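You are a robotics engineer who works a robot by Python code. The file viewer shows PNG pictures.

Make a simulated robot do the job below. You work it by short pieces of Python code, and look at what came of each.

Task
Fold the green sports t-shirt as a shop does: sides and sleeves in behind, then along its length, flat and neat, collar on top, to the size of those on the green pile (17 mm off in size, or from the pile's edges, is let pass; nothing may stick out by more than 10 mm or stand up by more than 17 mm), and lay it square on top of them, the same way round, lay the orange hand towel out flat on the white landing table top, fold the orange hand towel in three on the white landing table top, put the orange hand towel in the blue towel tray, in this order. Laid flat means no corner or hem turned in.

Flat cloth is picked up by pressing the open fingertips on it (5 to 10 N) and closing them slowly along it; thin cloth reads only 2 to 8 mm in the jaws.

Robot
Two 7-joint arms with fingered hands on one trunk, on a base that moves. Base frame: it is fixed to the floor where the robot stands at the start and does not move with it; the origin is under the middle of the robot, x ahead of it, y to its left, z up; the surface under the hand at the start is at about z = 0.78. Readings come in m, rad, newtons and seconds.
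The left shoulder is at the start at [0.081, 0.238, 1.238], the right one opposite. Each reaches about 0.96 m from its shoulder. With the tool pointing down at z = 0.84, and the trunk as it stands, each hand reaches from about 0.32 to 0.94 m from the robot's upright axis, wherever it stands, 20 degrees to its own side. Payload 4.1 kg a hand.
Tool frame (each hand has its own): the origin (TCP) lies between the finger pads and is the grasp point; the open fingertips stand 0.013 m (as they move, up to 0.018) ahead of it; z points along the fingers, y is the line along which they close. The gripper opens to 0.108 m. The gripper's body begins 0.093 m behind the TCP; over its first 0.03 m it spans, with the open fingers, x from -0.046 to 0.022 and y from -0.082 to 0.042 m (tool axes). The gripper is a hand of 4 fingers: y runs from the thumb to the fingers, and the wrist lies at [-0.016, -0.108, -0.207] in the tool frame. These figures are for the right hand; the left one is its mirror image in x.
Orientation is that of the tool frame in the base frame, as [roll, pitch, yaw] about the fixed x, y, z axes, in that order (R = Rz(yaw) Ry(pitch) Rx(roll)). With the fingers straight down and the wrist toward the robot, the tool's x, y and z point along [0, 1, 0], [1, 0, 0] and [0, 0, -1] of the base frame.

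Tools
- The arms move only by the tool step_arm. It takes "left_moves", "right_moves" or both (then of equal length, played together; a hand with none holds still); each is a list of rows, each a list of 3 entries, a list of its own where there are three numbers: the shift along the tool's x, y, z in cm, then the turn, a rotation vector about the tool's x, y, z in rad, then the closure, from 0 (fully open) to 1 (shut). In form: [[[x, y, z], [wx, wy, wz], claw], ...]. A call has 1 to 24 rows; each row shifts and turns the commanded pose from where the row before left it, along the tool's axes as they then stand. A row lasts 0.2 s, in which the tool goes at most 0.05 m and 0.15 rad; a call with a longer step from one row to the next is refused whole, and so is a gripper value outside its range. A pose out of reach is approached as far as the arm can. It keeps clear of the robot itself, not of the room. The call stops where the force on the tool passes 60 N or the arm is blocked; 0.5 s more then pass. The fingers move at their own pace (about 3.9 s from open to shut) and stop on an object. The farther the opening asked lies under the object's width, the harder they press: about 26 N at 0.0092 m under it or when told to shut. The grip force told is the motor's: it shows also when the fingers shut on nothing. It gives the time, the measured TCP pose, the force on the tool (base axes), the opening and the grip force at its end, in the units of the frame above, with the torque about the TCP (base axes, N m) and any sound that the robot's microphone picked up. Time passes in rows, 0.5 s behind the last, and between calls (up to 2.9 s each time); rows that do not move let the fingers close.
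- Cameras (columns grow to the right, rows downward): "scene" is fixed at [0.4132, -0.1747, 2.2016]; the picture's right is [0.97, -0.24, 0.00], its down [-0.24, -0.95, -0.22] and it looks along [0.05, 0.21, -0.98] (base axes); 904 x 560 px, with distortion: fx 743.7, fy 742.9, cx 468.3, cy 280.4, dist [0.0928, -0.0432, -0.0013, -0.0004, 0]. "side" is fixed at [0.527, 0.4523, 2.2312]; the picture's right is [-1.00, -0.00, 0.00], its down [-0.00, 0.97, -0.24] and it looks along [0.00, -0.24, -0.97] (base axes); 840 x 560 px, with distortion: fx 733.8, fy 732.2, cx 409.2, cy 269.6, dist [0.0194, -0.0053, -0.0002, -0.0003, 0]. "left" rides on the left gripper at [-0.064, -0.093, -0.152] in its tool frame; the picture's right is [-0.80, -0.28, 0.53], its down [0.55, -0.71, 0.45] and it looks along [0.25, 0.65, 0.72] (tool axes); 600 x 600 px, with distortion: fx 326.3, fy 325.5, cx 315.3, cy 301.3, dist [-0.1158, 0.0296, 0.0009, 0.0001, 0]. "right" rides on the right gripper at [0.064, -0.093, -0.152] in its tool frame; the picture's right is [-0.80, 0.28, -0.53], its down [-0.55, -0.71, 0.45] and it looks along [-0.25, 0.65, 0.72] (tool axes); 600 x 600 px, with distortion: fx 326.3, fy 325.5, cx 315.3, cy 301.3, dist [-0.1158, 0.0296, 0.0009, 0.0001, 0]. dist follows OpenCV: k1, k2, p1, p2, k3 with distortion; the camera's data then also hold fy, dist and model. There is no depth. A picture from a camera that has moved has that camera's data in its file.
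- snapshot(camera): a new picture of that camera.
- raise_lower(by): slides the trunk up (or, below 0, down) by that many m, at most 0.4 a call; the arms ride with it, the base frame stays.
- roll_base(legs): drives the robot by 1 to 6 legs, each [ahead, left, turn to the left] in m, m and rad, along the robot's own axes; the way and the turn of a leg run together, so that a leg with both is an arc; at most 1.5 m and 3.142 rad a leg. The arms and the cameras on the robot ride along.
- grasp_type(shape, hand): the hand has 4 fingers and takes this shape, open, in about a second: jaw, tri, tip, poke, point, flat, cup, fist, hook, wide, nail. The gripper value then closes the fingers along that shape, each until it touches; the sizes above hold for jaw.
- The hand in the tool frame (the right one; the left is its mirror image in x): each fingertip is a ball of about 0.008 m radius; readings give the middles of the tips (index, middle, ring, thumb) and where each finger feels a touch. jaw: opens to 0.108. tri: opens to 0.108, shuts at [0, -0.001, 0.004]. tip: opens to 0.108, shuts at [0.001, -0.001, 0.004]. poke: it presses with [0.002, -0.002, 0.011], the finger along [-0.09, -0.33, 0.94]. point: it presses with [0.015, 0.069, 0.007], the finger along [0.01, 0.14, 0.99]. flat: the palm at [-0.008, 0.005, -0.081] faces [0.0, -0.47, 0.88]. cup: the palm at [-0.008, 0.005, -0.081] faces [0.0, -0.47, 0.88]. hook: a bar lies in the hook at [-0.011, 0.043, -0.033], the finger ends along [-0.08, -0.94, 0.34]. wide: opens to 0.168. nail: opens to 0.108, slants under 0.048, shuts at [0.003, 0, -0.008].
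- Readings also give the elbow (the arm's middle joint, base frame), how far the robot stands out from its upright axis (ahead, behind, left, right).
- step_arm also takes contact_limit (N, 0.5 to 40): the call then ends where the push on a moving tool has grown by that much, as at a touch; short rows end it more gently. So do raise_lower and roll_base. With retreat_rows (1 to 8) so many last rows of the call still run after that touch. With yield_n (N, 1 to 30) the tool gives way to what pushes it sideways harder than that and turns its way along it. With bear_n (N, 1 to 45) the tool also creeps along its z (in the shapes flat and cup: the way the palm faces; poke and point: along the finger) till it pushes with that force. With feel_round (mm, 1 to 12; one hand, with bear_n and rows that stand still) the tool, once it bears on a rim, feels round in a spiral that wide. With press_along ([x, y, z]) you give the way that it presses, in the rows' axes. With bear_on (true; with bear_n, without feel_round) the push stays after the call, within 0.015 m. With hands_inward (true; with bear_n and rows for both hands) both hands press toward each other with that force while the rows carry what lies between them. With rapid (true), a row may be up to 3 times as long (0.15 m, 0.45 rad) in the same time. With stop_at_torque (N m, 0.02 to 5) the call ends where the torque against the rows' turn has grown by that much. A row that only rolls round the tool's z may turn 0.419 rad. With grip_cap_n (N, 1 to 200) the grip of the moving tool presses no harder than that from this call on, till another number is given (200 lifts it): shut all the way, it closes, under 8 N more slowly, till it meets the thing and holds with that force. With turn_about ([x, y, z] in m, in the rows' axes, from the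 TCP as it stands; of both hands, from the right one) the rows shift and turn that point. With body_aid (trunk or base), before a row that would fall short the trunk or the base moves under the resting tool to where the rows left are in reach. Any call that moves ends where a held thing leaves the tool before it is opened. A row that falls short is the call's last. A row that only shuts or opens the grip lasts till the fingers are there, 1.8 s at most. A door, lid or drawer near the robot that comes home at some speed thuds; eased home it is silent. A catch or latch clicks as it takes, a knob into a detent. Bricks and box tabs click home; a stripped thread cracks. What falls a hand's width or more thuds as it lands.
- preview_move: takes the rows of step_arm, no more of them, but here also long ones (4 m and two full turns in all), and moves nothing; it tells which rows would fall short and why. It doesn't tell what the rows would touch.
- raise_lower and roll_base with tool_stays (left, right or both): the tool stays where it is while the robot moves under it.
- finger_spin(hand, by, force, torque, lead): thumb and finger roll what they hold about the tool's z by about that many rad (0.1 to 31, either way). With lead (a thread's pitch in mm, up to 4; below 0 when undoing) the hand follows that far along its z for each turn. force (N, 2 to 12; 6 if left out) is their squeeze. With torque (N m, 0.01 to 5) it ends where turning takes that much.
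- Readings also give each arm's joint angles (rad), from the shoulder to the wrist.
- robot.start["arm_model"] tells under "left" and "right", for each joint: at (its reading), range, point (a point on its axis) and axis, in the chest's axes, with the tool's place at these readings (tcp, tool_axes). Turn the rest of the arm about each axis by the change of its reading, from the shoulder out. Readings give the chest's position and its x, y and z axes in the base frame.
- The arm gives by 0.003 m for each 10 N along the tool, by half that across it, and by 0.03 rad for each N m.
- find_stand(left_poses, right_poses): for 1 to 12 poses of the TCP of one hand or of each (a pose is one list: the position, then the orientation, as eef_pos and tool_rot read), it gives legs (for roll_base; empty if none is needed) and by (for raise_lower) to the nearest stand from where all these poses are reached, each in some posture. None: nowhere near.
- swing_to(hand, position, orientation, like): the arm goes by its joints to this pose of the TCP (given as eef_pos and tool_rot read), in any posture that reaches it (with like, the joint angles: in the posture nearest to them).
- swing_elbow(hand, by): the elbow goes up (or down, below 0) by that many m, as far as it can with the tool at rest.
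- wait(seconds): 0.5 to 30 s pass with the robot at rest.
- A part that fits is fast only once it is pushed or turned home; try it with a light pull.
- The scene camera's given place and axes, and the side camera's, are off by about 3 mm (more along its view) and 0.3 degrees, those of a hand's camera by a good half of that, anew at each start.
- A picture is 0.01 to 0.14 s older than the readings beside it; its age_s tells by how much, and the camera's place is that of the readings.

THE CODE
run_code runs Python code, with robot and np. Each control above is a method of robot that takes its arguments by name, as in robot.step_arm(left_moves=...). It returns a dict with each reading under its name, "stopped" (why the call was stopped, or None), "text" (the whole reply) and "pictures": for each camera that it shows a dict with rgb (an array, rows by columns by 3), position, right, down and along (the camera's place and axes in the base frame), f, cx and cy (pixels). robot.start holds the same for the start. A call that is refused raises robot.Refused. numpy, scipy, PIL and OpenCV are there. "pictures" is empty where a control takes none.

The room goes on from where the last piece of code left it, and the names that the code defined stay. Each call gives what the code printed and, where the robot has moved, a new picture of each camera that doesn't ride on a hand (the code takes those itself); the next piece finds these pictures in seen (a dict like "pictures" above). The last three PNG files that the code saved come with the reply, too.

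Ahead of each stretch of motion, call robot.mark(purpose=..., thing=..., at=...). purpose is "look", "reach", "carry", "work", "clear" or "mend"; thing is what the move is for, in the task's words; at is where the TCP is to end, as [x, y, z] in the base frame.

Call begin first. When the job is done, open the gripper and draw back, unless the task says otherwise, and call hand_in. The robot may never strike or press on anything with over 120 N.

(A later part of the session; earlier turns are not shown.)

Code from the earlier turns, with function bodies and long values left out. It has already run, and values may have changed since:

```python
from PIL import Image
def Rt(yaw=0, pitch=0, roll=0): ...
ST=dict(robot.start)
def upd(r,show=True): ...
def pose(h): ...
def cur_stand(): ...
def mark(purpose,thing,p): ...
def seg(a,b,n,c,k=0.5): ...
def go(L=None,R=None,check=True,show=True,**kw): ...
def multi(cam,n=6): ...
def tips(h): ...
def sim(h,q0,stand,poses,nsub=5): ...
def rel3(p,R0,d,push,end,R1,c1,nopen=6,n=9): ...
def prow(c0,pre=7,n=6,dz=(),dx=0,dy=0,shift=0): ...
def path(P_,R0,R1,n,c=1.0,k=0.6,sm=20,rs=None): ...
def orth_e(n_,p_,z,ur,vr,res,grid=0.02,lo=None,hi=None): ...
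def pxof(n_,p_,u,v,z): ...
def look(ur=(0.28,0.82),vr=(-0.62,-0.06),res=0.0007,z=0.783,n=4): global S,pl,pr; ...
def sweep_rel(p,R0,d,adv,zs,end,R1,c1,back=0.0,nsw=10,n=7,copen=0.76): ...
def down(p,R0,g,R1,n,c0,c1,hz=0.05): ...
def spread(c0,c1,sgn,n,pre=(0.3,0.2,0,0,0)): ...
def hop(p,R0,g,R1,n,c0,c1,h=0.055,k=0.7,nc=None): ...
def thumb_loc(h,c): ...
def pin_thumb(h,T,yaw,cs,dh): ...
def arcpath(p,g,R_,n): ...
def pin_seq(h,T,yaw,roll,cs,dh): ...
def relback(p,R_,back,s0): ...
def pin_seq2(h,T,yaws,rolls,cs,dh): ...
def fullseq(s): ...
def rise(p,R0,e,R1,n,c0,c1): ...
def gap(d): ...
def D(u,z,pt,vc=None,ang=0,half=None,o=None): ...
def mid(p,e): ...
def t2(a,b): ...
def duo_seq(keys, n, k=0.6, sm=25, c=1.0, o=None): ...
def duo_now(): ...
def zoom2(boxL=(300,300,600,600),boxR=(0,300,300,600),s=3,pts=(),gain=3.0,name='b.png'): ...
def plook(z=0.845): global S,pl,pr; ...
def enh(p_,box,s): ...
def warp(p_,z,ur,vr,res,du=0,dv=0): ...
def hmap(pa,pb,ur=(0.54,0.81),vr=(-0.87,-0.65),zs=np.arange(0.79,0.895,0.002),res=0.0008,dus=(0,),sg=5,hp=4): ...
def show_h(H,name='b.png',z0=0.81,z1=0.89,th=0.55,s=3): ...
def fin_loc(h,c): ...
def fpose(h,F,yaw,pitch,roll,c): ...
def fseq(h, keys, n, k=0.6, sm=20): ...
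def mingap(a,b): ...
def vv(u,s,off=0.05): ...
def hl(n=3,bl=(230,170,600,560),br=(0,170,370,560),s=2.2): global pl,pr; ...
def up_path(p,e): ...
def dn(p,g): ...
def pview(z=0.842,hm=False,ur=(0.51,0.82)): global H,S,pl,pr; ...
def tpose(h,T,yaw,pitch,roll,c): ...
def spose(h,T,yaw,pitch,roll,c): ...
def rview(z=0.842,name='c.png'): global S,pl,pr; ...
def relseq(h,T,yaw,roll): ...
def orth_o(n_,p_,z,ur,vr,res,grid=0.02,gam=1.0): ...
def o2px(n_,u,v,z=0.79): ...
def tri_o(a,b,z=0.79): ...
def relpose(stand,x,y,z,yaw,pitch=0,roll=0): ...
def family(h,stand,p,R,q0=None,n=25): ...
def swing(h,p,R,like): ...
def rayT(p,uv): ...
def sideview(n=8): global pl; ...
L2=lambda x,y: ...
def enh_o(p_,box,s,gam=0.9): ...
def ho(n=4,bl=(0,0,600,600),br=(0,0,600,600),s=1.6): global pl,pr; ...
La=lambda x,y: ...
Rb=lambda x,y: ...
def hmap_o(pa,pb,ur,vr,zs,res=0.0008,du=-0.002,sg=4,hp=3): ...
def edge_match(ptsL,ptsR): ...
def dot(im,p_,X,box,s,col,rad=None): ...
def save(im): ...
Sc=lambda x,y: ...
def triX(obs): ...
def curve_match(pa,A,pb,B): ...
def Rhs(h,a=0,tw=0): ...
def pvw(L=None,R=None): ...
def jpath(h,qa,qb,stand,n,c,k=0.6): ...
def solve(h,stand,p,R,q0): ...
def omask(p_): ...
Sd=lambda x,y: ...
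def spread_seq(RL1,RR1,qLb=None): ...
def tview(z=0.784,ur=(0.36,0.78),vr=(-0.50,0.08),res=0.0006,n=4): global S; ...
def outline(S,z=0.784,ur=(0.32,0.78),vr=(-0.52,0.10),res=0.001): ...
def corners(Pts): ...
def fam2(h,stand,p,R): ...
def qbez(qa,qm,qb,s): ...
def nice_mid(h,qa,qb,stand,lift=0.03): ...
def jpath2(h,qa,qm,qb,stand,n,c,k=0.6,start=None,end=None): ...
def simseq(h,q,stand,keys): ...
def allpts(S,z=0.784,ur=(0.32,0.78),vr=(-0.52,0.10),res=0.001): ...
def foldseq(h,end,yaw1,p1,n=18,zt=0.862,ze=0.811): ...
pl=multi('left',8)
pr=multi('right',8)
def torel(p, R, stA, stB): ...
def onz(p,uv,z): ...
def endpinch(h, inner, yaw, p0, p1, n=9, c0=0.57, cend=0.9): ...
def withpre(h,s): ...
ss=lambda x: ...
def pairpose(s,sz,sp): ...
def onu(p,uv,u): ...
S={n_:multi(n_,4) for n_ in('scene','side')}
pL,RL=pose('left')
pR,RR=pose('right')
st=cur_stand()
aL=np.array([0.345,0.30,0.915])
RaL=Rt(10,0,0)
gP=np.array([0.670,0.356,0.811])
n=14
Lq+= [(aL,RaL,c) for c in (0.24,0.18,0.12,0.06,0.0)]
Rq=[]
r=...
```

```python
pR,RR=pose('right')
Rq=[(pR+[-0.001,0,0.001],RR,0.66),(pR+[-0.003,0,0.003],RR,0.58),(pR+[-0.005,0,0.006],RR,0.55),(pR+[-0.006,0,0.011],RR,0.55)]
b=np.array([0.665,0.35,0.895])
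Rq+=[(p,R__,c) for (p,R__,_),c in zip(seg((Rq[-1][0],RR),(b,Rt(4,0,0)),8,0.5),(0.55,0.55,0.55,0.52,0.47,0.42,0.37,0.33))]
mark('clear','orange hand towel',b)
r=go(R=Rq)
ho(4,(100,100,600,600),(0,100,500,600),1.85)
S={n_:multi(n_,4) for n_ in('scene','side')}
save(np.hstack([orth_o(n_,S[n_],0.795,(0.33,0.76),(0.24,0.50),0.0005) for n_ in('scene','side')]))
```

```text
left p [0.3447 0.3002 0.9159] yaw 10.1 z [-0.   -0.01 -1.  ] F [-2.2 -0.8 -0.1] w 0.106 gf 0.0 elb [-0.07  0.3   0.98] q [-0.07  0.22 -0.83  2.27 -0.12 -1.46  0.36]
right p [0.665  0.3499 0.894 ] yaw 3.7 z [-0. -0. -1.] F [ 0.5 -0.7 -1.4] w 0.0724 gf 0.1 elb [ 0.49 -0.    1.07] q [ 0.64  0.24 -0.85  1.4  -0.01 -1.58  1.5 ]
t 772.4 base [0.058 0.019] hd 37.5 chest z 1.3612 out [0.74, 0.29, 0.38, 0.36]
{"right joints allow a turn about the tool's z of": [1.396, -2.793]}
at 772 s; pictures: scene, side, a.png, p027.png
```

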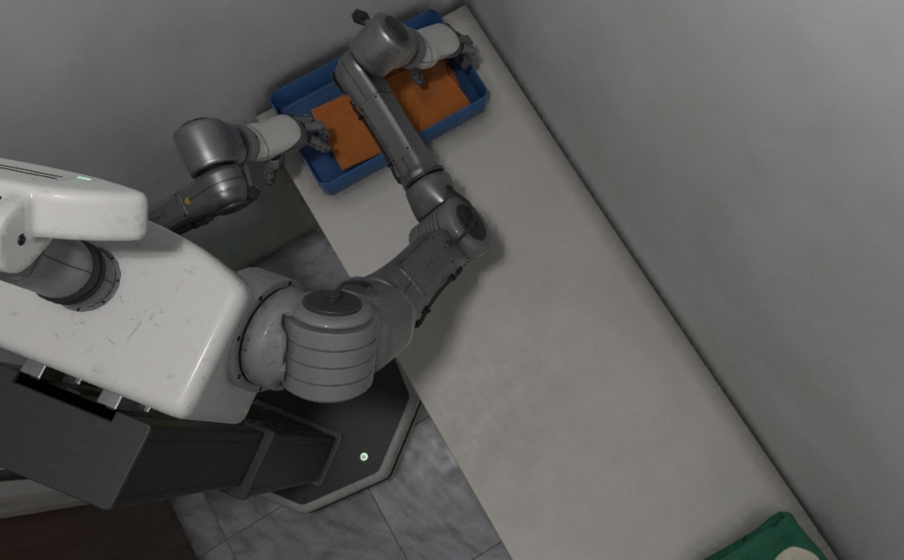

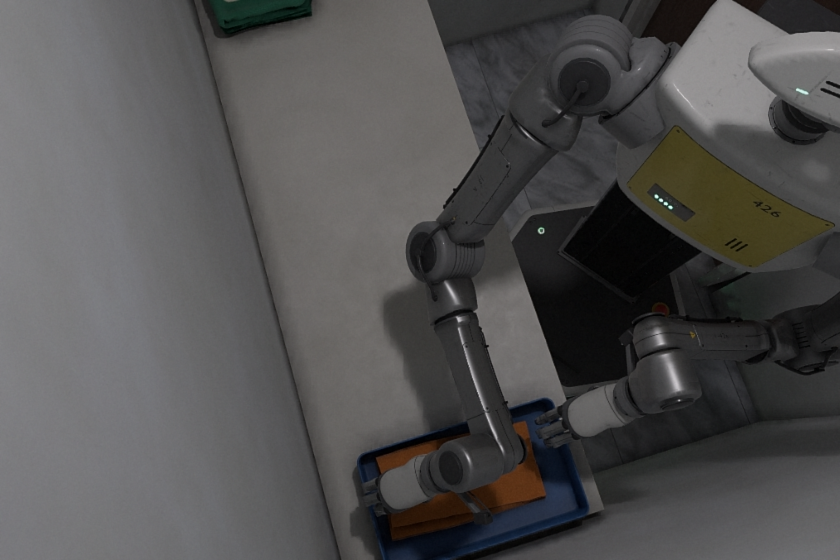

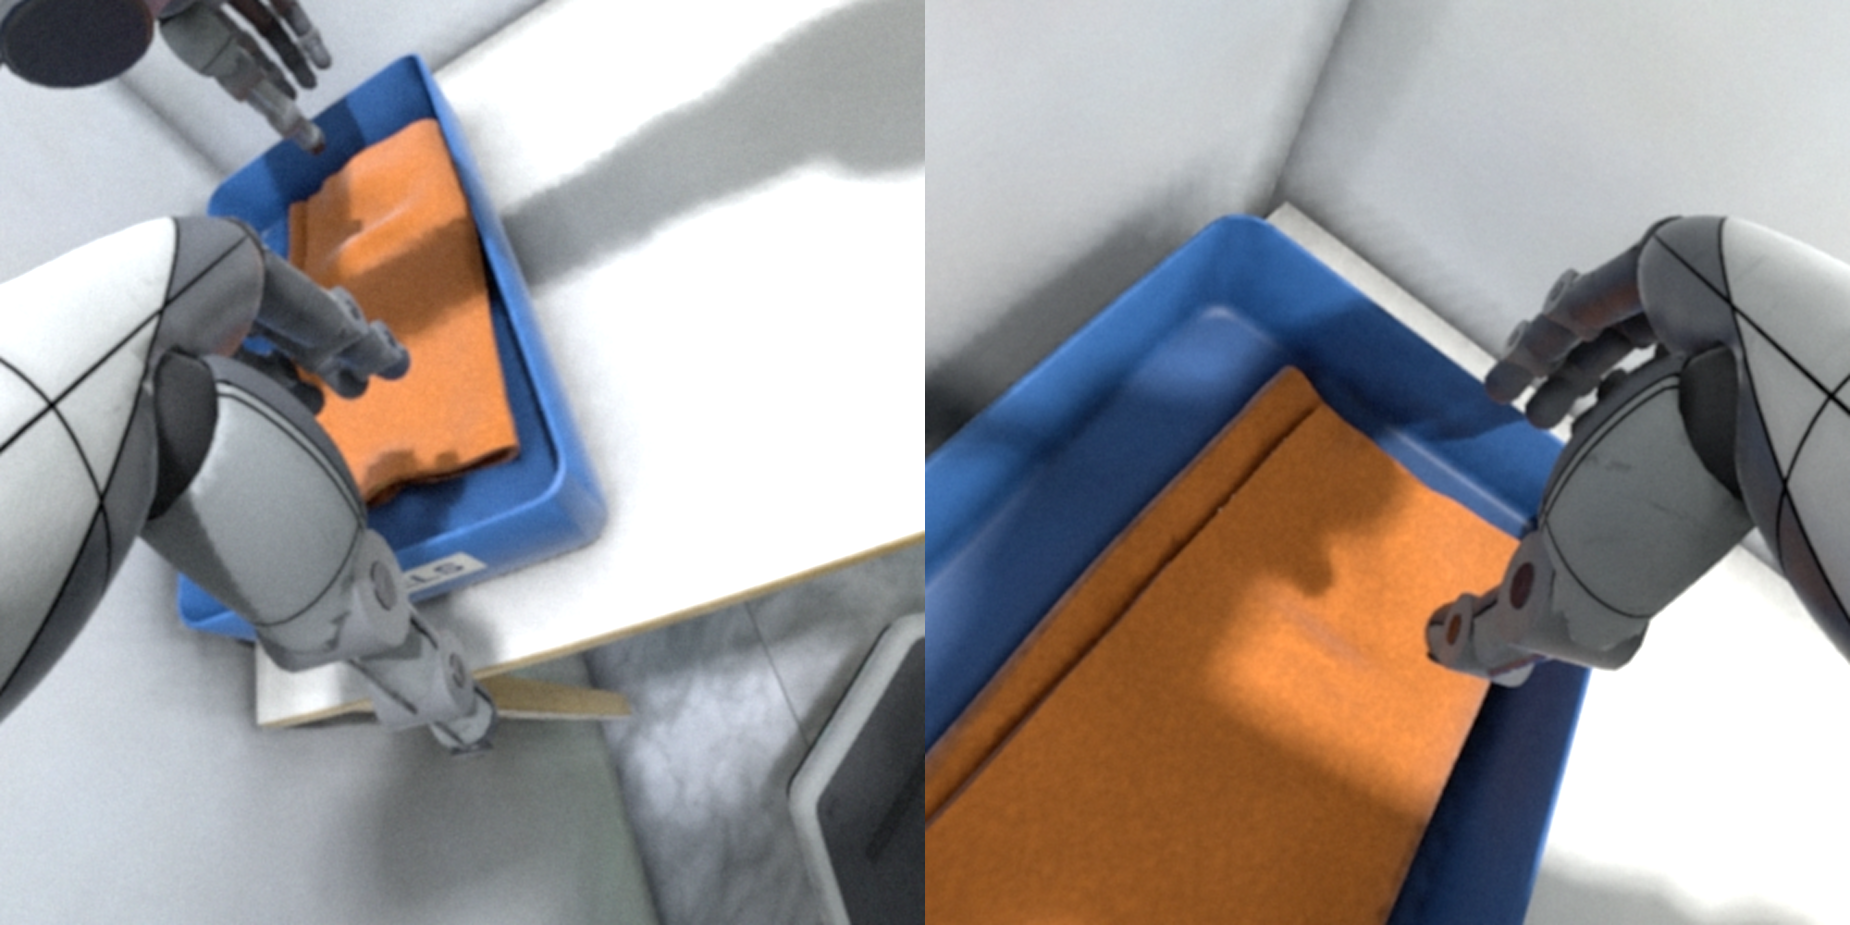

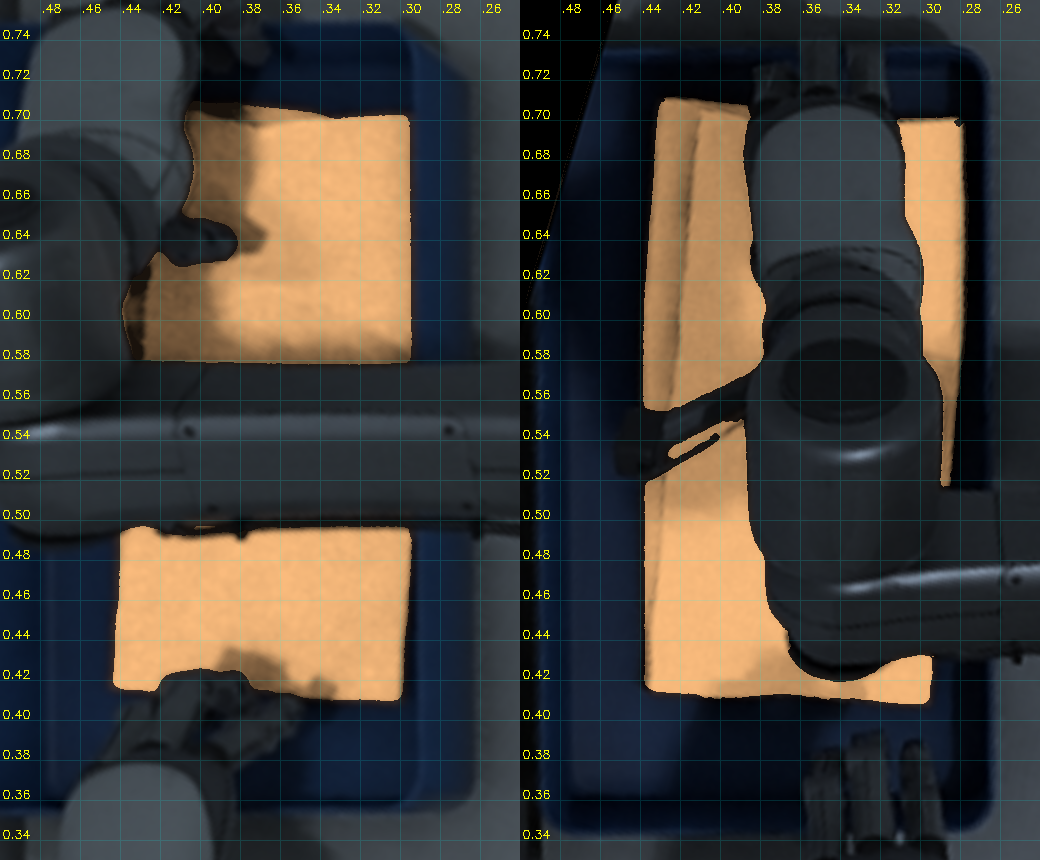

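```python
def edgepts(p,box):
    im=np.array(p['rgb'],float); m=(im[...,0]-im[...,2])
    out=[]
    for x in range(box[0],box[2],5):
        col=m[box[1]:box[3],x]; k=np.where((col[1:]>15)&(col[:-1]<=15))[0]
        if len(k):
            k=k[-1] if False else k[0]; f=(15-col[k])/(col[k+1]-col[k]); out.append((x,box[1]+k+f))
    return out
E=edgepts(pl,(258,150,338,230))
for uv in E: print(np.round(uv,1),[np.round(onu(pl,uv,u),3)[1:] for u in (0.708,0.70,0.69)])
E=edgepts(pr,(195,285,325,420))
for uv in E[::2]: print(np.round(uv,1),[np.round(onz(pr,uv,z),3)[:2] for z in (0.795,0.81,0.82)])
Image.fromarray(np.hstack([enh_o(pl,(230,120,370,260),6.5),enh_o(pr,(130,270,340,480),6.5*140/210)[:910,:910]])).save('a.png')
```

```text
[258.  210.9] [array([0.427, 0.802]), array([0.424, 0.807]), array([0.419, 0.813])]
[263.  209.4] [array([0.419, 0.799]), array([0.415, 0.804]), array([0.411, 0.81 ])]
[268.  206.4] [array([0.409, 0.799]), array([0.406, 0.804]), array([0.401, 0.81 ])]
[273.  203.5] [array([0.399, 0.798]), array([0.396, 0.803]), array([0.392, 0.809])]
[278.  195.5] [array([0.384, 0.806]), array([0.381, 0.81 ]), array([0.377, 0.816])]
[283.  192.6] [array([0.374, 0.805]), array([0.371, 0.81 ]), array([0.368, 0.816])]
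[288.  186.5] [array([0.361, 0.809]), array([0.359, 0.814]), array([0.356, 0.82 ])]
[293.  182.3] [array([0.351, 0.81 ]), array([0.349, 0.815]), array([0.346, 0.821])]
[298.  179.6] [array([0.342, 0.81 ]), array([0.34 , 0.814]), array([0.337, 0.82 ])]
[303.  177.4] [array([0.334, 0.808]), array([0.332, 0.813]), array([0.329, 0.819])]
[308. 175.] [array([0.325, 0.807]), array([0.323, 0.812]), array([0.321, 0.818])]
[313.  172.2] [array([0.317, 0.806]), array([0.315, 0.811]), array([0.313, 0.817])]
[318.  169.2] [array([0.308, 0.806]), array([0.306, 0.811]), array([0.304, 0.817])]
[323. 166.] [array([0.299, 0.806]), array([0.297, 0.811]), array([0.296, 0.817])]
[328.  164.3] [array([0.291, 0.804]), array([0.29 , 0.809]), array([0.288, 0.815])]
[333.  164.3] [array([0.285, 0.8  ]), array([0.284, 0.804]), array([0.283, 0.81 ])]
[195.  300.7] [array([0.714, 0.432]), array([0.706, 0.431]), array([0.7 , 0.43])]
[205.  303.4] [array([0.718, 0.424]), array([0.709, 0.423]), array([0.703, 0.423])]
[215.  317.1] [array([0.713, 0.41 ]), array([0.704, 0.41 ]), array([0.698, 0.41 ])]
[225.  326.3] [array([0.711, 0.399]), array([0.703, 0.4  ]), array([0.697, 0.4  ])]
[235.  333.4] [array([0.711, 0.388]), array([0.702, 0.39 ]), array([0.697, 0.39 ])]
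[245.  342.1] [array([0.71 , 0.377]), array([0.701, 0.379]), array([0.696, 0.38 ])]
[255.  349.3] [array([0.709, 0.366]), array([0.701, 0.369]), array([0.695, 0.371])]
[265.  357.9] [array([0.708, 0.355]), array([0.7  , 0.358]), array([0.694, 0.36 ])]
[275. 365.] [array([0.708, 0.344]), array([0.7  , 0.348]), array([0.694, 0.35 ])]
[285.  369.5] [array([0.71 , 0.334]), array([0.701, 0.338]), array([0.696, 0.341])]
[295.  375.9] [array([0.71 , 0.323]), array([0.702, 0.328]), array([0.696, 0.331])]
[305.  382.6] [array([0.71 , 0.311]), array([0.702, 0.317]), array([0.696, 0.321])]
[315.  388.4] [array([0.711, 0.3  ]), array([0.703, 0.306]), array([0.697, 0.311])]
at 772 s; pictures: a.png
```

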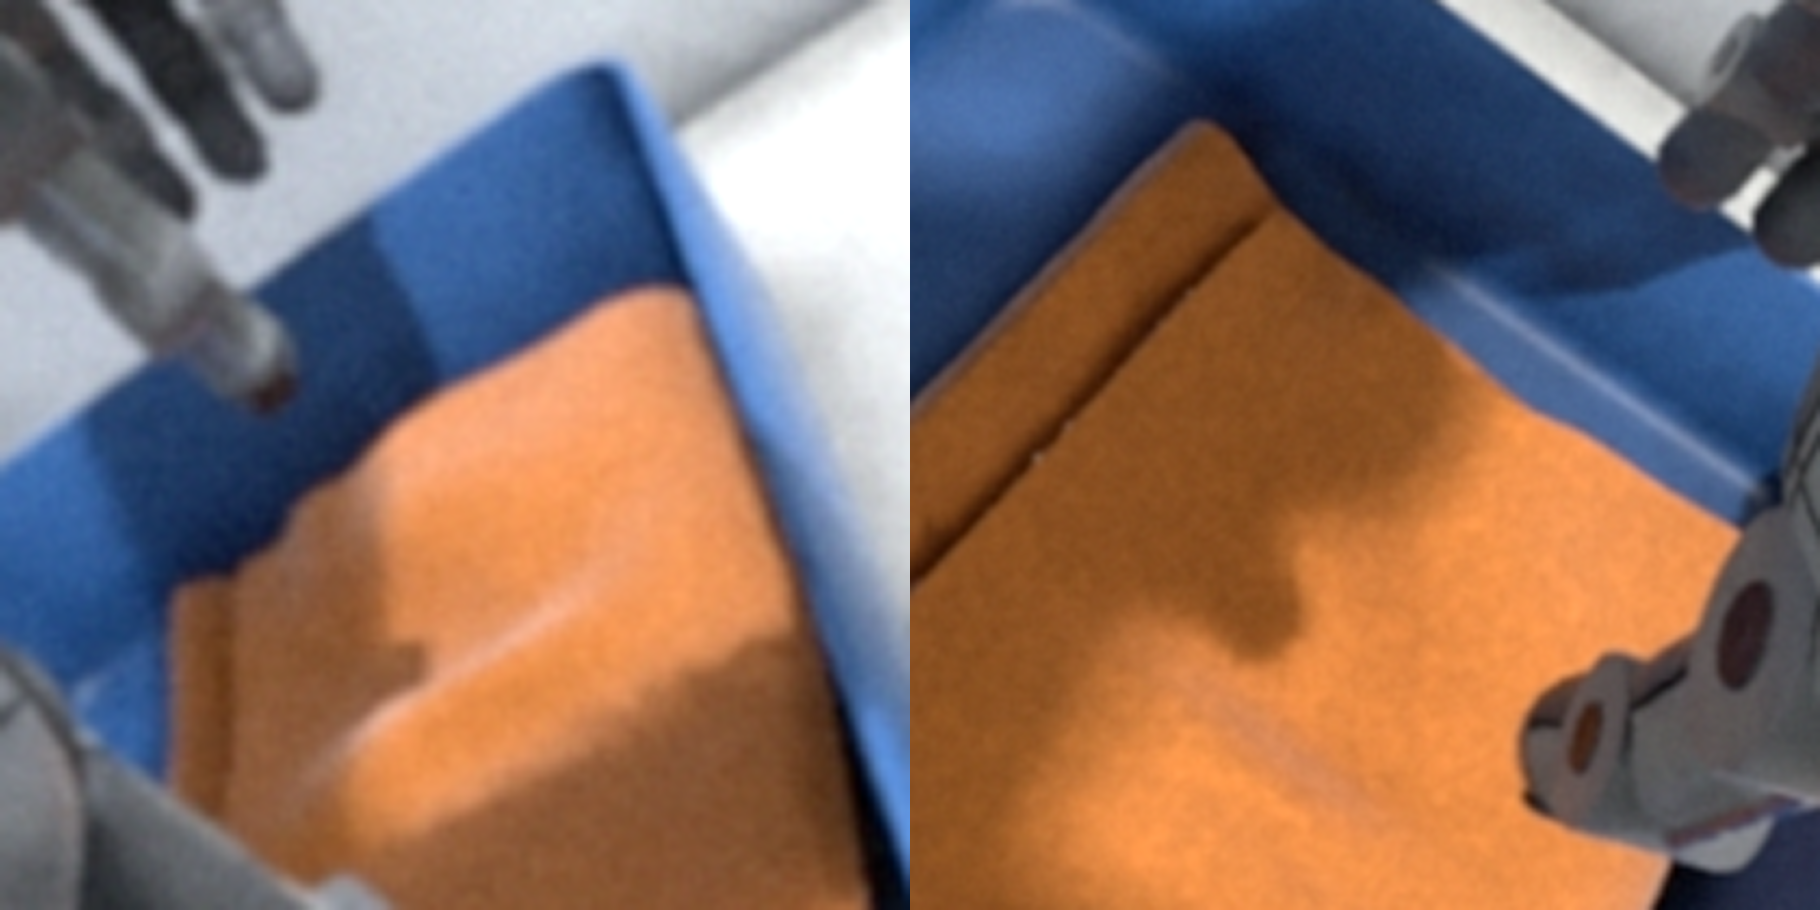

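```python
pR,RR=pose('right'); gP=np.array([0.668,0.328,0.811]); RP=Rt(1,2,0); n=12
Rq=[]
for i in range(n):
    t=(i+1)/n; s=ss(t/0.5); sz=ss((t-0.2)/0.8)
    Rq.append((pR+(gP-pR)*np.array([s,s,sz]),Rt(3.7-2.7*s,2*s,0),min(0.76,0.33+0.15*(i+1))))
mark('work','orange hand towel',gP)
r=go(R=Rq)
if not r.get('stopped'):
    r=upd(robot.step_arm(right_moves=[[[0,0,0.2],[0,0,0],0.76]]+[[[0,0,0],[0,0,0],0.76]]*5,bear_n=8))
    print(np.round(tips('right'),4))
    pR,RR=pose('right')
    Rq=[(pR+[0,0,0.004],RR,0.76),(pR+[-0.001,0,0.009],RR,0.68),(pR+[-0.003,0,0.013],RR,0.58),(pR+[-0.004,0,0.017],RR,0.55),(pR+[-0.005,0,0.023],RR,0.55)]
    b=np.array([0.658,0.322,0.895])
    Rq+=[(p,R__,c) for (p,R__,_),c in zip(seg((Rq[-1][0],RR),(b,Rt(5,0,0)),7,0.5),(0.55,0.55,0.52,0.47,0.42,0.37,0.33))]
    mark('clear','orange hand towel',b)
    r=go(R=Rq)
pl=multi('left',4); pr=multi('right',4)
E=edgepts(pl,(258,150,338,230))
for uv in E: print(np.round(uv,1),[np.round(onu(pl,uv,u),3)[1:] for u in (0.708,0.70)])
Image.fromarray(np.hstack([enh_o(pl,(200,110,450,400),3.2),enh_o(pr,(40,200,450,600),3.2*290/400)[:928]])).save('a.png')
```

```text
left p [0.3447 0.3001 0.916 ] yaw 10.1 z [-0.   -0.01 -1.  ] F [-2.3 -0.8 -0.2] w 0.106 gf 0.0 elb [-0.07  0.3   0.98] q [-0.07  0.22 -0.83  2.27 -0.12 -1.46  0.36]
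right p [0.6681 0.3282 0.8111] yaw 1.4 z [ 0.03  0.   -1.  ] F [ 1.3 -0.5 -0.2] w 0.0276 gf 0.0 elb [ 0.47 -0.02  1.05] q [ 0.57  0.22 -0.91  1.23 -0.1  -1.4   1.62]
t 775.2 base [0.058 0.019] hd 37.5 chest z 1.3608 out [0.72, 0.29, 0.38, 0.36]
{"right joints allow a turn about the tool's z of": [1.047, -1.571]}
left p [0.3444 0.3    0.916 ] yaw 10.1 z [-0.   -0.01 -1.  ] F [-2.2 -0.7 -0.1] w 0.106 gf 0.0 elb [-0.07  0.3   0.98] q [-0.07  0.22 -0.83  2.27 -0.12 -1.46  0.35]
right p [0.669  0.3285 0.8055] yaw 1.4 z [ 0.03  0.   -1.  ] F [ 1.6 -0.9  7.8] w 0.0217 gf 0.5 elb [ 0.47 -0.02  1.05] q [ 0.57  0.22 -0.91  1.2  -0.11 -1.38  1.62]
t 776.9 base [0.058 0.019] hd 37.4 chest z 1.3608 out [0.72, 0.29, 0.38, 0.36]
{'left_mean force': [-1.89, -1.4, -0.17], 'right_mean force': [1.44, -0.11, 6.34], "right joints allow a turn about the tool's z of": [1.047, -1.571]}
[[0.6858 0.3365 0.8017]
 [0.6874 0.3189 0.8022]
 [0.6841 0.3008 0.8061]
 [0.6523 0.3279 0.8029]]
left p [0.3448 0.3001 0.916 ] yaw 10.1 z [-0.   -0.01 -1.  ] F [-2.3 -0.9 -0.4] w 0.106 gf 0.1 elb [-0.07  0.3   0.98] q [-0.07  0.22 -0.83  2.27 -0.12 -1.46  0.36]
right p [0.6577 0.3214 0.8902] yaw 4.8 z [-0. -0. -1.] F [ 0.3  0.  -1.6] w 0.0735 gf 0.2 elb [ 0.49 -0.04  1.06] q [ 0.57  0.29 -0.84  1.51 -0.03 -1.6   1.47]
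t 779.8 base [0.058 0.019] hd 37.5 chest z 1.361 out [0.72, 0.29, 0.38, 0.38]
{"right joints allow a turn about the tool's z of": [1.745, -3.142]}
[258.  208.9] [array([0.425, 0.805]), array([0.421, 0.81 ])]
[263. 208.] [array([0.417, 0.802]), array([0.414, 0.806])]
[268.  207.5] [array([0.41 , 0.797]), array([0.407, 0.802])]
[273.  202.4] [array([0.398, 0.8  ]), array([0.394, 0.805])]
[278.  190.9] [array([0.378, 0.812]), array([0.375, 0.817])]
[283.  188.4] [array([0.369, 0.811]), array([0.367, 0.816])]
[288.  186.7] [array([0.361, 0.809]), array([0.359, 0.814])]
[293.  185.6] [array([0.354, 0.806]), array([0.352, 0.81 ])]
[298. 185.] [array([0.347, 0.802]), array([0.345, 0.807])]
[303.  182.4] [array([0.338, 0.801]), array([0.336, 0.806])]
[308.  178.6] [array([0.329, 0.802]), array([0.327, 0.807])]
[313.  174.8] [array([0.319, 0.803]), array([0.317, 0.808])]
[318.  171.2] [array([0.309, 0.803]), array([0.308, 0.808])]
[323.  167.4] [array([0.3  , 0.804]), array([0.299, 0.809])]
[328.  164.6] [array([0.291, 0.804]), array([0.29 , 0.808])]
[333.  163.6] [array([0.284, 0.801]), array([0.283, 0.805])]
at 780 s; pictures: scene, side, a.png
```

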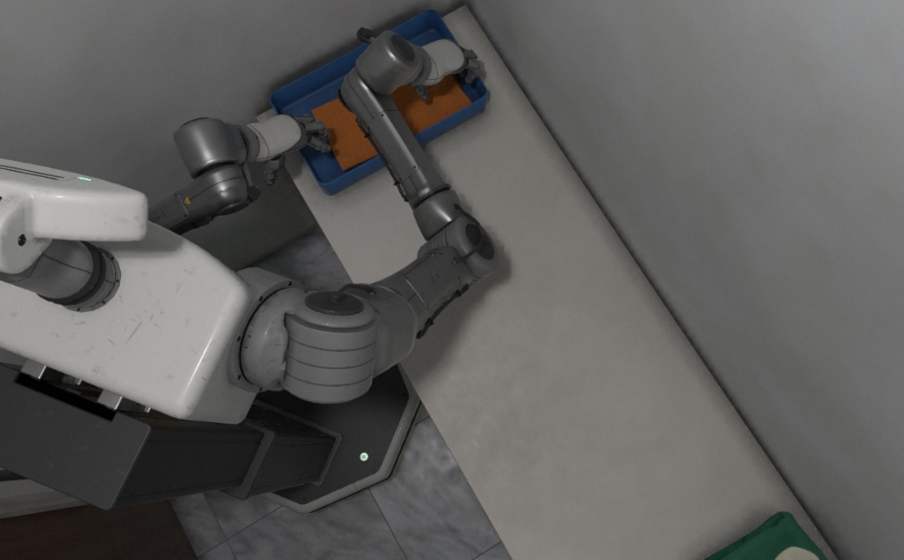

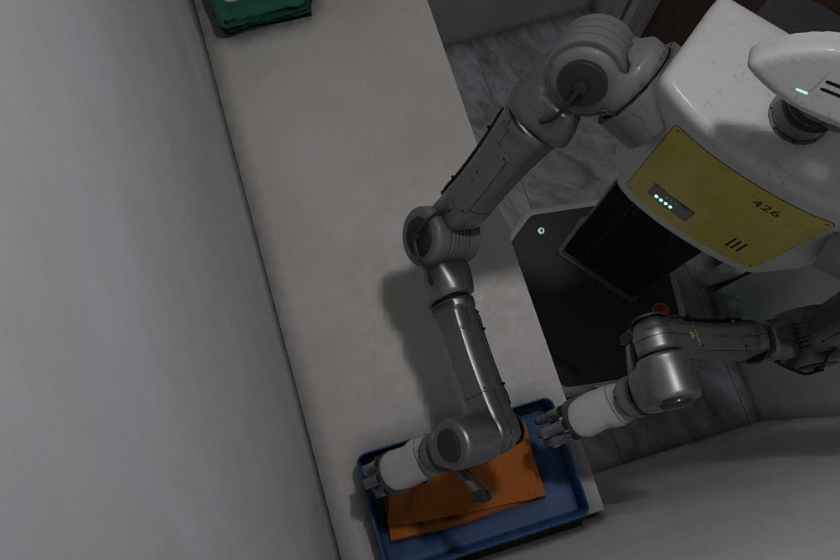

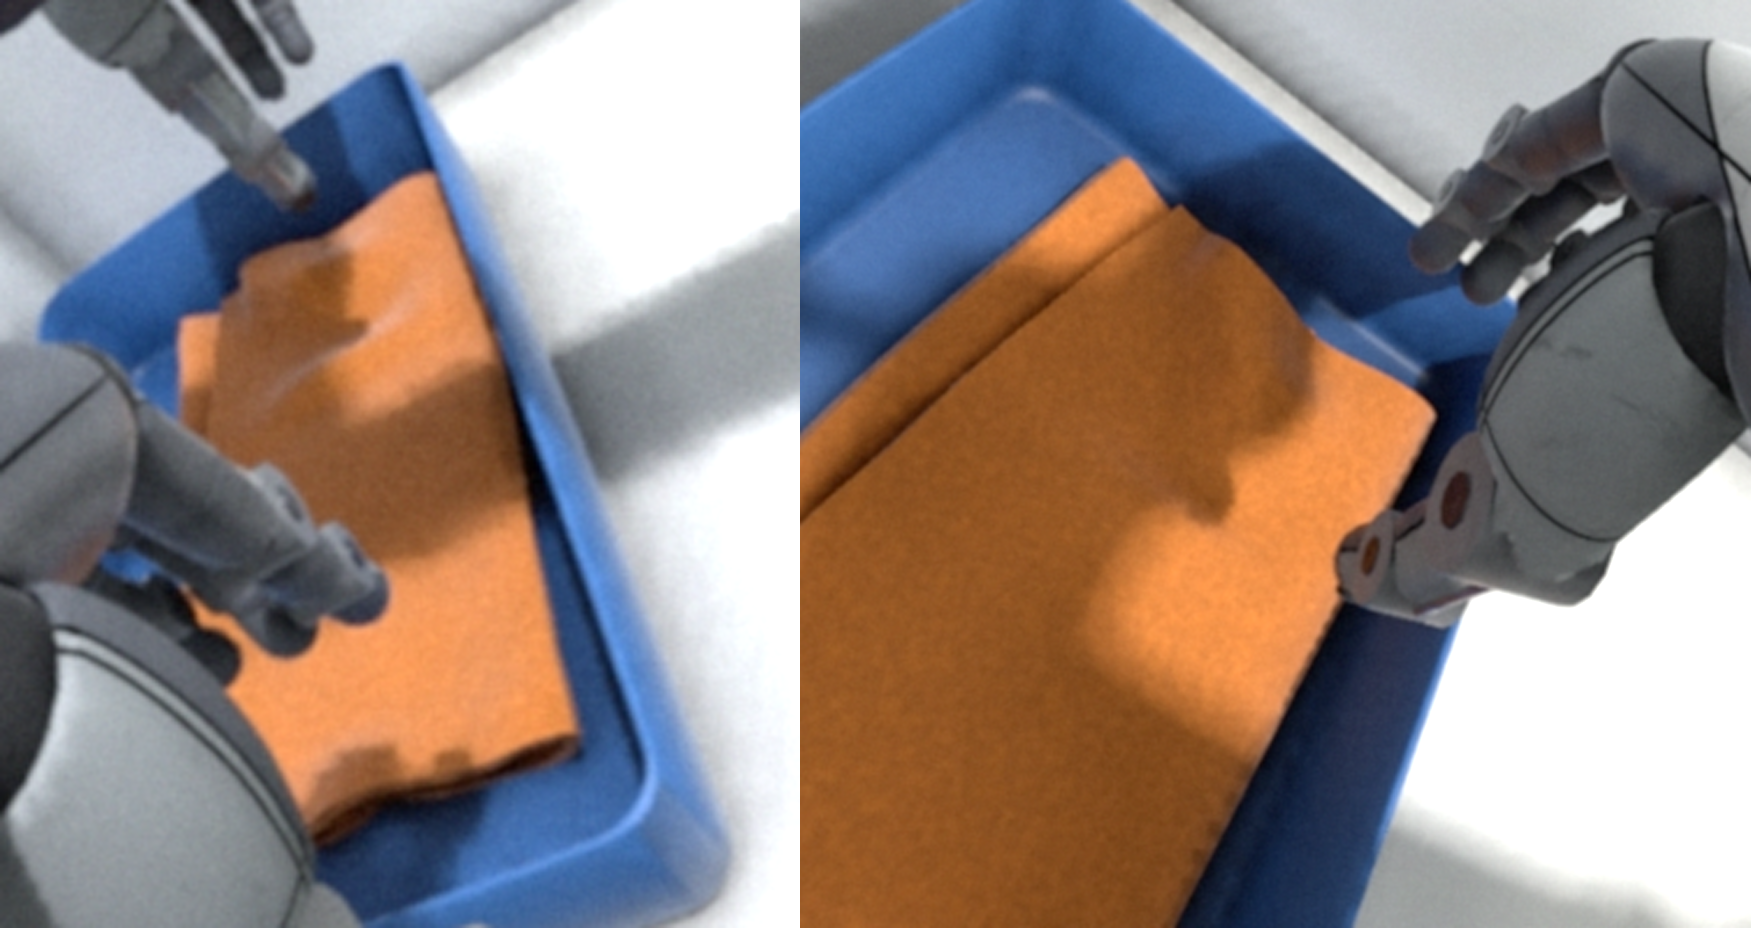

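```python
pR,RR=pose('right'); gP=np.array([0.670,0.381,0.809]); RP=Rt(1,2,0); n=13
Q=path([pR,np.array([0.667,0.350,0.885]),np.array([0.670,0.364,0.835]),gP],RR,RP,n,c=[min(0.76,0.33+0.15*(i+1)) for i in range(n)])
for p,_,c in Q: print(np.round(p,3),c)
mark('work','orange hand towel',gP)
r=go(R=Q)
if not r.get('stopped'):
    r=upd(robot.step_arm(right_moves=[[[0.1,0,0.15],[0,0,0],0.76]]+[[[0,0,0],[0,0,0],0.76]]*5,bear_n=8))
    print(np.round(tips('right'),4))
    pR,RR=pose('right')
    Rq=[(pR+[0,0,0.004],RR,0.76),(pR+[-0.001,0,0.009],RR,0.68),(pR+[-0.003,0,0.013],RR,0.58),(pR+[-0.004,0,0.017],RR,0.55),(pR+[-0.005,0,0.023],RR,0.55)]
    b=np.array([0.645,0.30,0.915])
    Rq+=path([Rq[-1][0],Rq[-1][0]+[0,0,0.06],b],RR,Rt(8,0,0),10,c=(0.55,0.55,0.55,0.5,0.45,0.4,0.35,0.3,0.25,0.2))
    mark('clear','orange hand towel',b)
    r=go(R=Rq)
pl=multi('left',4); pr=multi('right',4)
E=edgepts(pl,(258,150,338,230))
for uv in E: print(np.round(uv,1),[np.round(onu(pl,uv,u),3)[1:] for u in (0.708,0.70)])
Image.fromarray(np.hstack([enh_o(pl,(200,110,450,400),3.2),enh_o(pr,(0,200,410,600),3.2*290/400)[:928]])).save('a.png')
```

```text
[0.659 0.326 0.889] 0.48
[0.661 0.331 0.888] 0.63
[0.663 0.339 0.887] 0.76
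[0.666 0.348 0.885] 0.76
[0.668 0.353 0.876] 0.76
[0.668 0.356 0.865] 0.76
[0.669 0.359 0.854] 0.76
[0.67  0.362 0.843] 0.76
[0.67  0.366 0.833] 0.76
[0.67  0.371 0.825] 0.76
[0.67  0.375 0.818] 0.76
[0.67  0.379 0.813] 0.76
[0.67  0.381 0.809] 0.76
left p [0.3445 0.3003 0.916 ] yaw 10.1 z [-0.   -0.01 -1.  ] F [-2.3 -0.8 -0.5] w 0.106 gf 0.0 elb [-0.07  0.3   0.98] q [-0.07  0.22 -0.83  2.27 -0.12 -1.46  0.36]
right p [0.6699 0.3815 0.81  ] yaw 1.1 z [ 0.03 -0.   -1.  ] F [ 0.5 -0.4 -0.2] w 0.0259 gf 0.1 elb [0.46 0.04 1.07] q [ 0.68  0.11 -0.92  0.99 -0.07 -1.34  1.64]
t 782.8 base [0.058 0.019] hd 37.4 chest z 1.3611 out [0.76, 0.29, 0.38, 0.31]
{"right joints allow a turn about the tool's z of": [0.698, -1.571]}
left p [0.3443 0.3001 0.9161] yaw 10.1 z [-0.   -0.01 -1.  ] F [-2.1 -0.6 -0.3] w 0.106 gf 0.2 elb [-0.07  0.3   0.98] q [-0.07  0.22 -0.83  2.27 -0.12 -1.46  0.36]
right p [0.6703 0.3823 0.8054] yaw 1.1 z [ 0.04 -0.   -1.  ] F [ 0.6 -2.7  8. ] w 0.0269 gf 0.0 elb [0.46 0.05 1.07] q [ 0.69  0.1  -0.93  0.96 -0.08 -1.32  1.65]
t 784.5 base [0.058 0.019] hd 37.4 chest z 1.3612 out [0.76, 0.29, 0.38, 0.31]
{'left_mean force': [-1.76, -1.31, -0.35], 'right_mean force': [0.63, -1.88, 6.78], "right joints allow a turn about the tool's z of": [0.524, -1.571]}
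[[0.6905 0.3913 0.8024]
 [0.6909 0.373  0.8023]
 [0.6913 0.3547 0.8066]
 [0.6489 0.3809 0.8022]]
left p [0.3449 0.3002 0.9159] yaw 10.1 z [-0.   -0.01 -1.  ] F [-1.9 -0.7 -0.5] w 0.106 gf 0.0 elb [-0.07  0.3   0.98] q [-0.07  0.22 -0.83  2.27 -0.12 -1.46  0.36]
right p [0.6448 0.2993 0.9107] yaw 7.9 z [-0.  0. -1.] F [ 0.7 -0.6 -1.1] w 0.084 gf 0.0 elb [ 0.48 -0.06  1.05] q [ 0.52  0.33 -0.82  1.66 -0.04 -1.65  1.4 ]
t 788.0 base [0.058 0.019] hd 37.5 chest z 1.361 out [0.7, 0.29, 0.38, 0.4]
{"right joints allow a turn about the tool's z of": [1.047, -4.538]}
[258.  210.2] [array([0.426, 0.803]), array([0.422, 0.808])]
[263.  207.5] [array([0.416, 0.802]), array([0.413, 0.807])]
[268.  204.6] [array([0.407, 0.802]), array([0.403, 0.807])]
[273.  200.2] [array([0.395, 0.803]), array([0.392, 0.808])]
[278.  198.1] [array([0.386, 0.802]), array([0.383, 0.807])]
[283.  195.5] [array([0.377, 0.801]), array([0.374, 0.806])]
[288.  190.8] [array([0.366, 0.803]), array([0.363, 0.808])]
[293.  187.9] [array([0.356, 0.802]), array([0.354, 0.807])]
[298.  185.7] [array([0.348, 0.801]), array([0.346, 0.806])]
[303. 182.] [array([0.338, 0.802]), array([0.336, 0.806])]
[308.  178.6] [array([0.329, 0.802]), array([0.327, 0.807])]
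[313.  173.2] [array([0.317, 0.805]), array([0.316, 0.81 ])]
[318.  168.5] [array([0.307, 0.807]), array([0.305, 0.812])]
[323.  166.2] [array([0.299, 0.806]), array([0.297, 0.811])]
[328.  164.4] [array([0.291, 0.804]), array([0.29 , 0.809])]
[333.  165.4] [array([0.286, 0.798]), array([0.285, 0.803])]
at 788 s; pictures: scene, side, a.png
```

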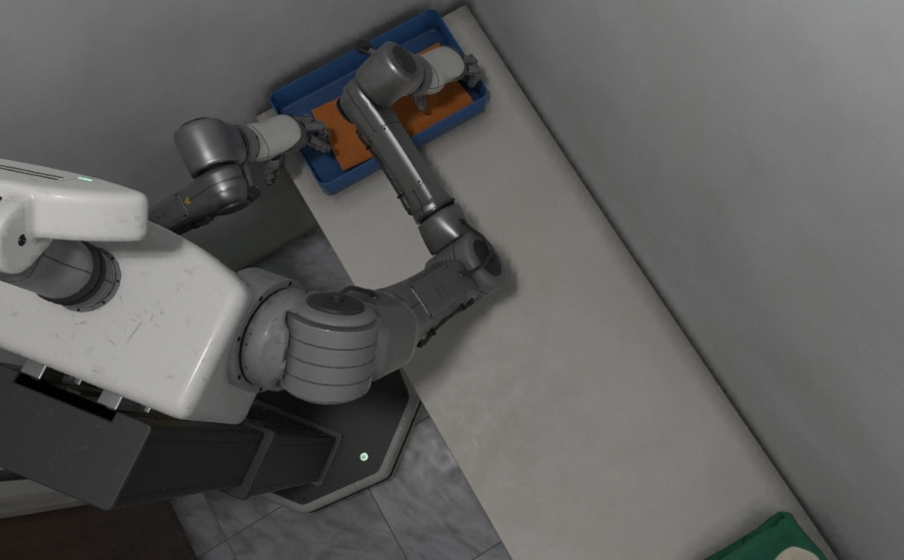

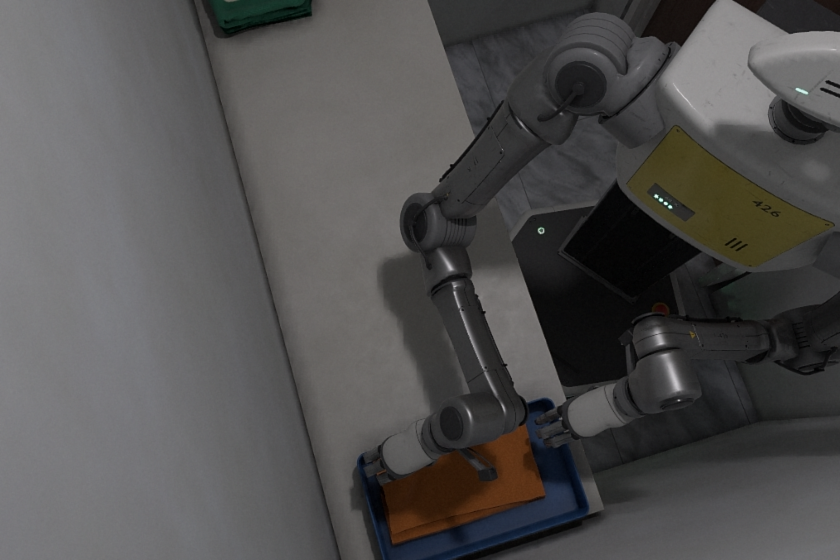

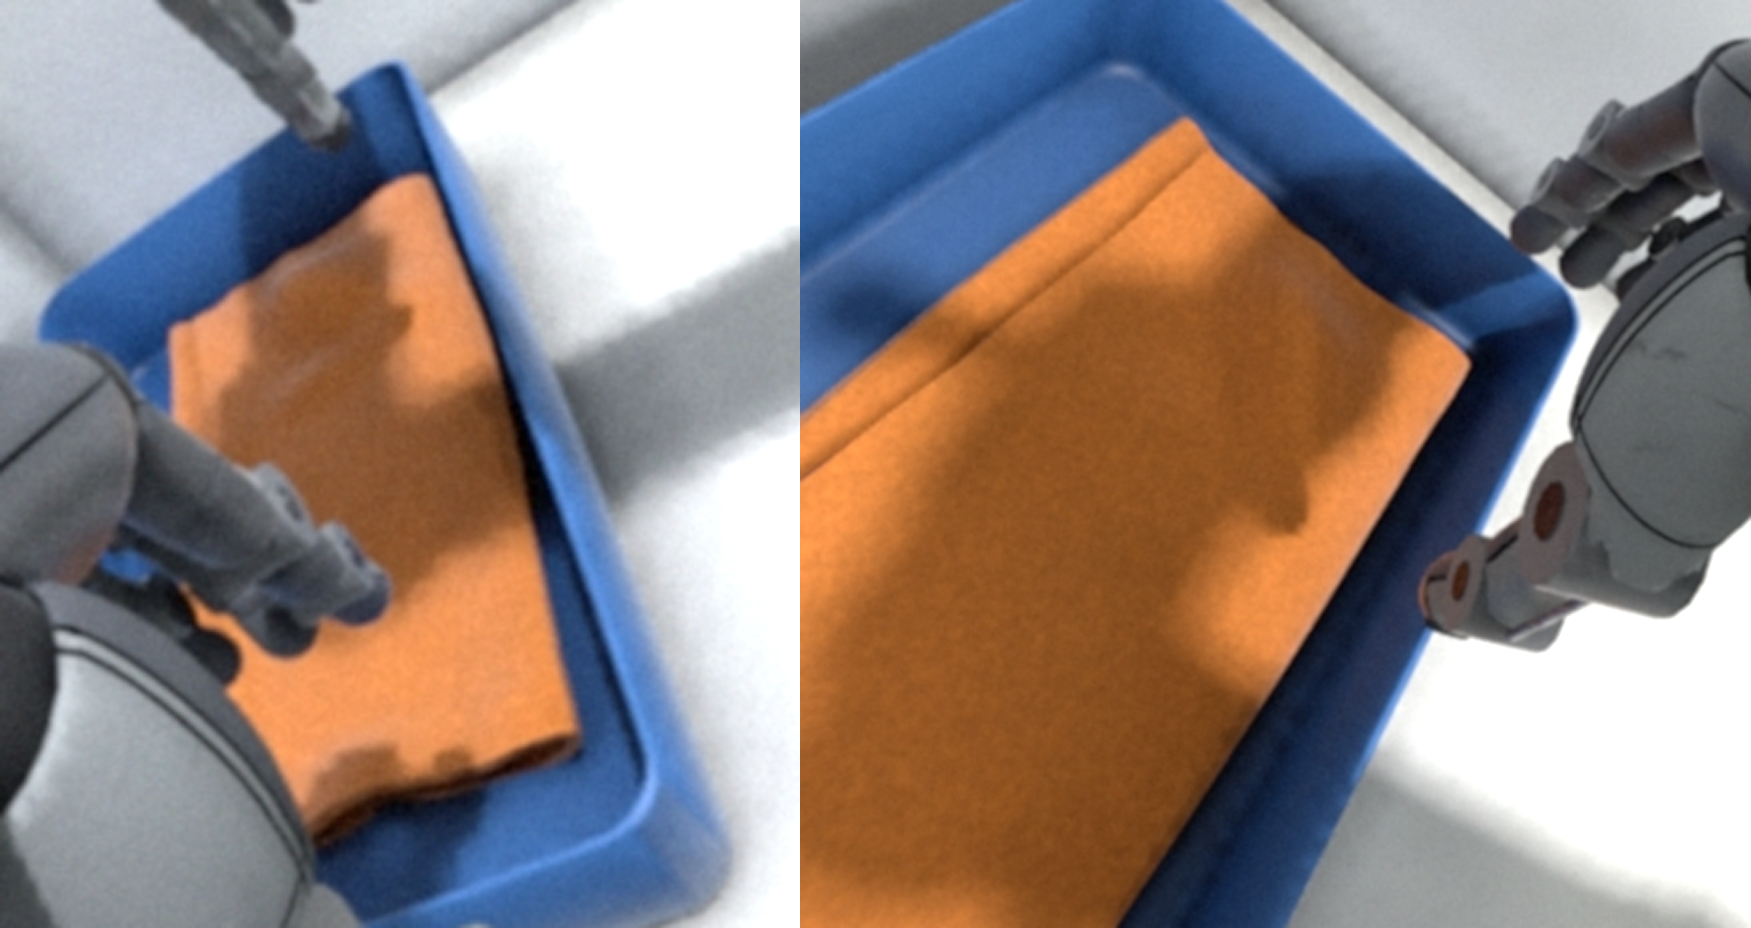

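```python
pL,RL=pose('left'); pR,RR=pose('right'); st=cur_stand()
aL=np.array([0.345,0.19,0.965]); bR=np.array([0.56,0.02,0.975])
Lq=path([pL,pL+[0,-0.03,0.035],aL],RL,Rt(14,0,0),11,c=0.0)
Rq=path([pR,pR+[-0.01,-0.06,0.045],bR],RR,Rt(30,0,0),11,c=[max(0,0.2-0.05*(i+1)) for i in range(11)])
for h,sq in(('left',Lq),('right',Rq)):
    q1,e,el,wr,mg=sim(h,np.array(ST[h+'_joint angles']),st,[(p,R__) for p,R__,c in sq],nsub=2); print(h,np.round(q1,2),round(e,4),round(mg,2),'elbow vmax %.3f zmin %.3f'%(el[:,1].max(),el[:,2].min()),np.round(el[-1],2))
mark('clear','orange hand towel',bR)
go(L=Lq,R=Rq)
S={n_:multi(n_,5) for n_ in('scene','side')}
save(np.hstack([orth_o(n_,S[n_],0.797,(0.33,0.76),(0.24,0.50),0.0005) for n_ in('scene','side')]))
```

```text
left [-0.1   0.01 -1.11  2.29 -0.45 -1.68  0.47] 0.0001 0.17 elbow vmax 0.298 zmin 0.973 [-0.03  0.22  0.97]
right [-0.06 -0.33  0.2   2.48 -0.19 -1.7  -0.3 ] 0.0034 0.03 elbow vmax -0.026 zmin 0.977 [ 0.2  -0.03  0.99]
left p [0.3446 0.1898 0.9649] yaw 13.8 z [ 0.    0.01 -1.  ] F [ 0.8 -1.9  1.4] w 0.106 gf 0.0 elb [-0.03  0.26  0.98] q [-0.01  0.08 -1.16  2.3  -0.41 -1.7   0.59]
right p [0.5601 0.0192 0.9748] yaw 30.3 z [ 0. -0. -1.] F [ 0.6 -0.2 -0.8] w 0.1081 gf 0.1 elb [ 0.28 -0.26  1.  ] q [-0.24  0.34 -0.23  2.51  0.01 -1.6   0.46]
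t 790.9 base [0.058 0.019] hd 37.4 chest z 1.3611 out [0.48, 0.29, 0.33, 0.43]
{"left joints allow a turn about the tool's z of": [5.411, -0.524], "right joints allow a turn about the tool's z of": [1.222, 0.0]}
at 791 s; pictures: scene, side, p028.png
```

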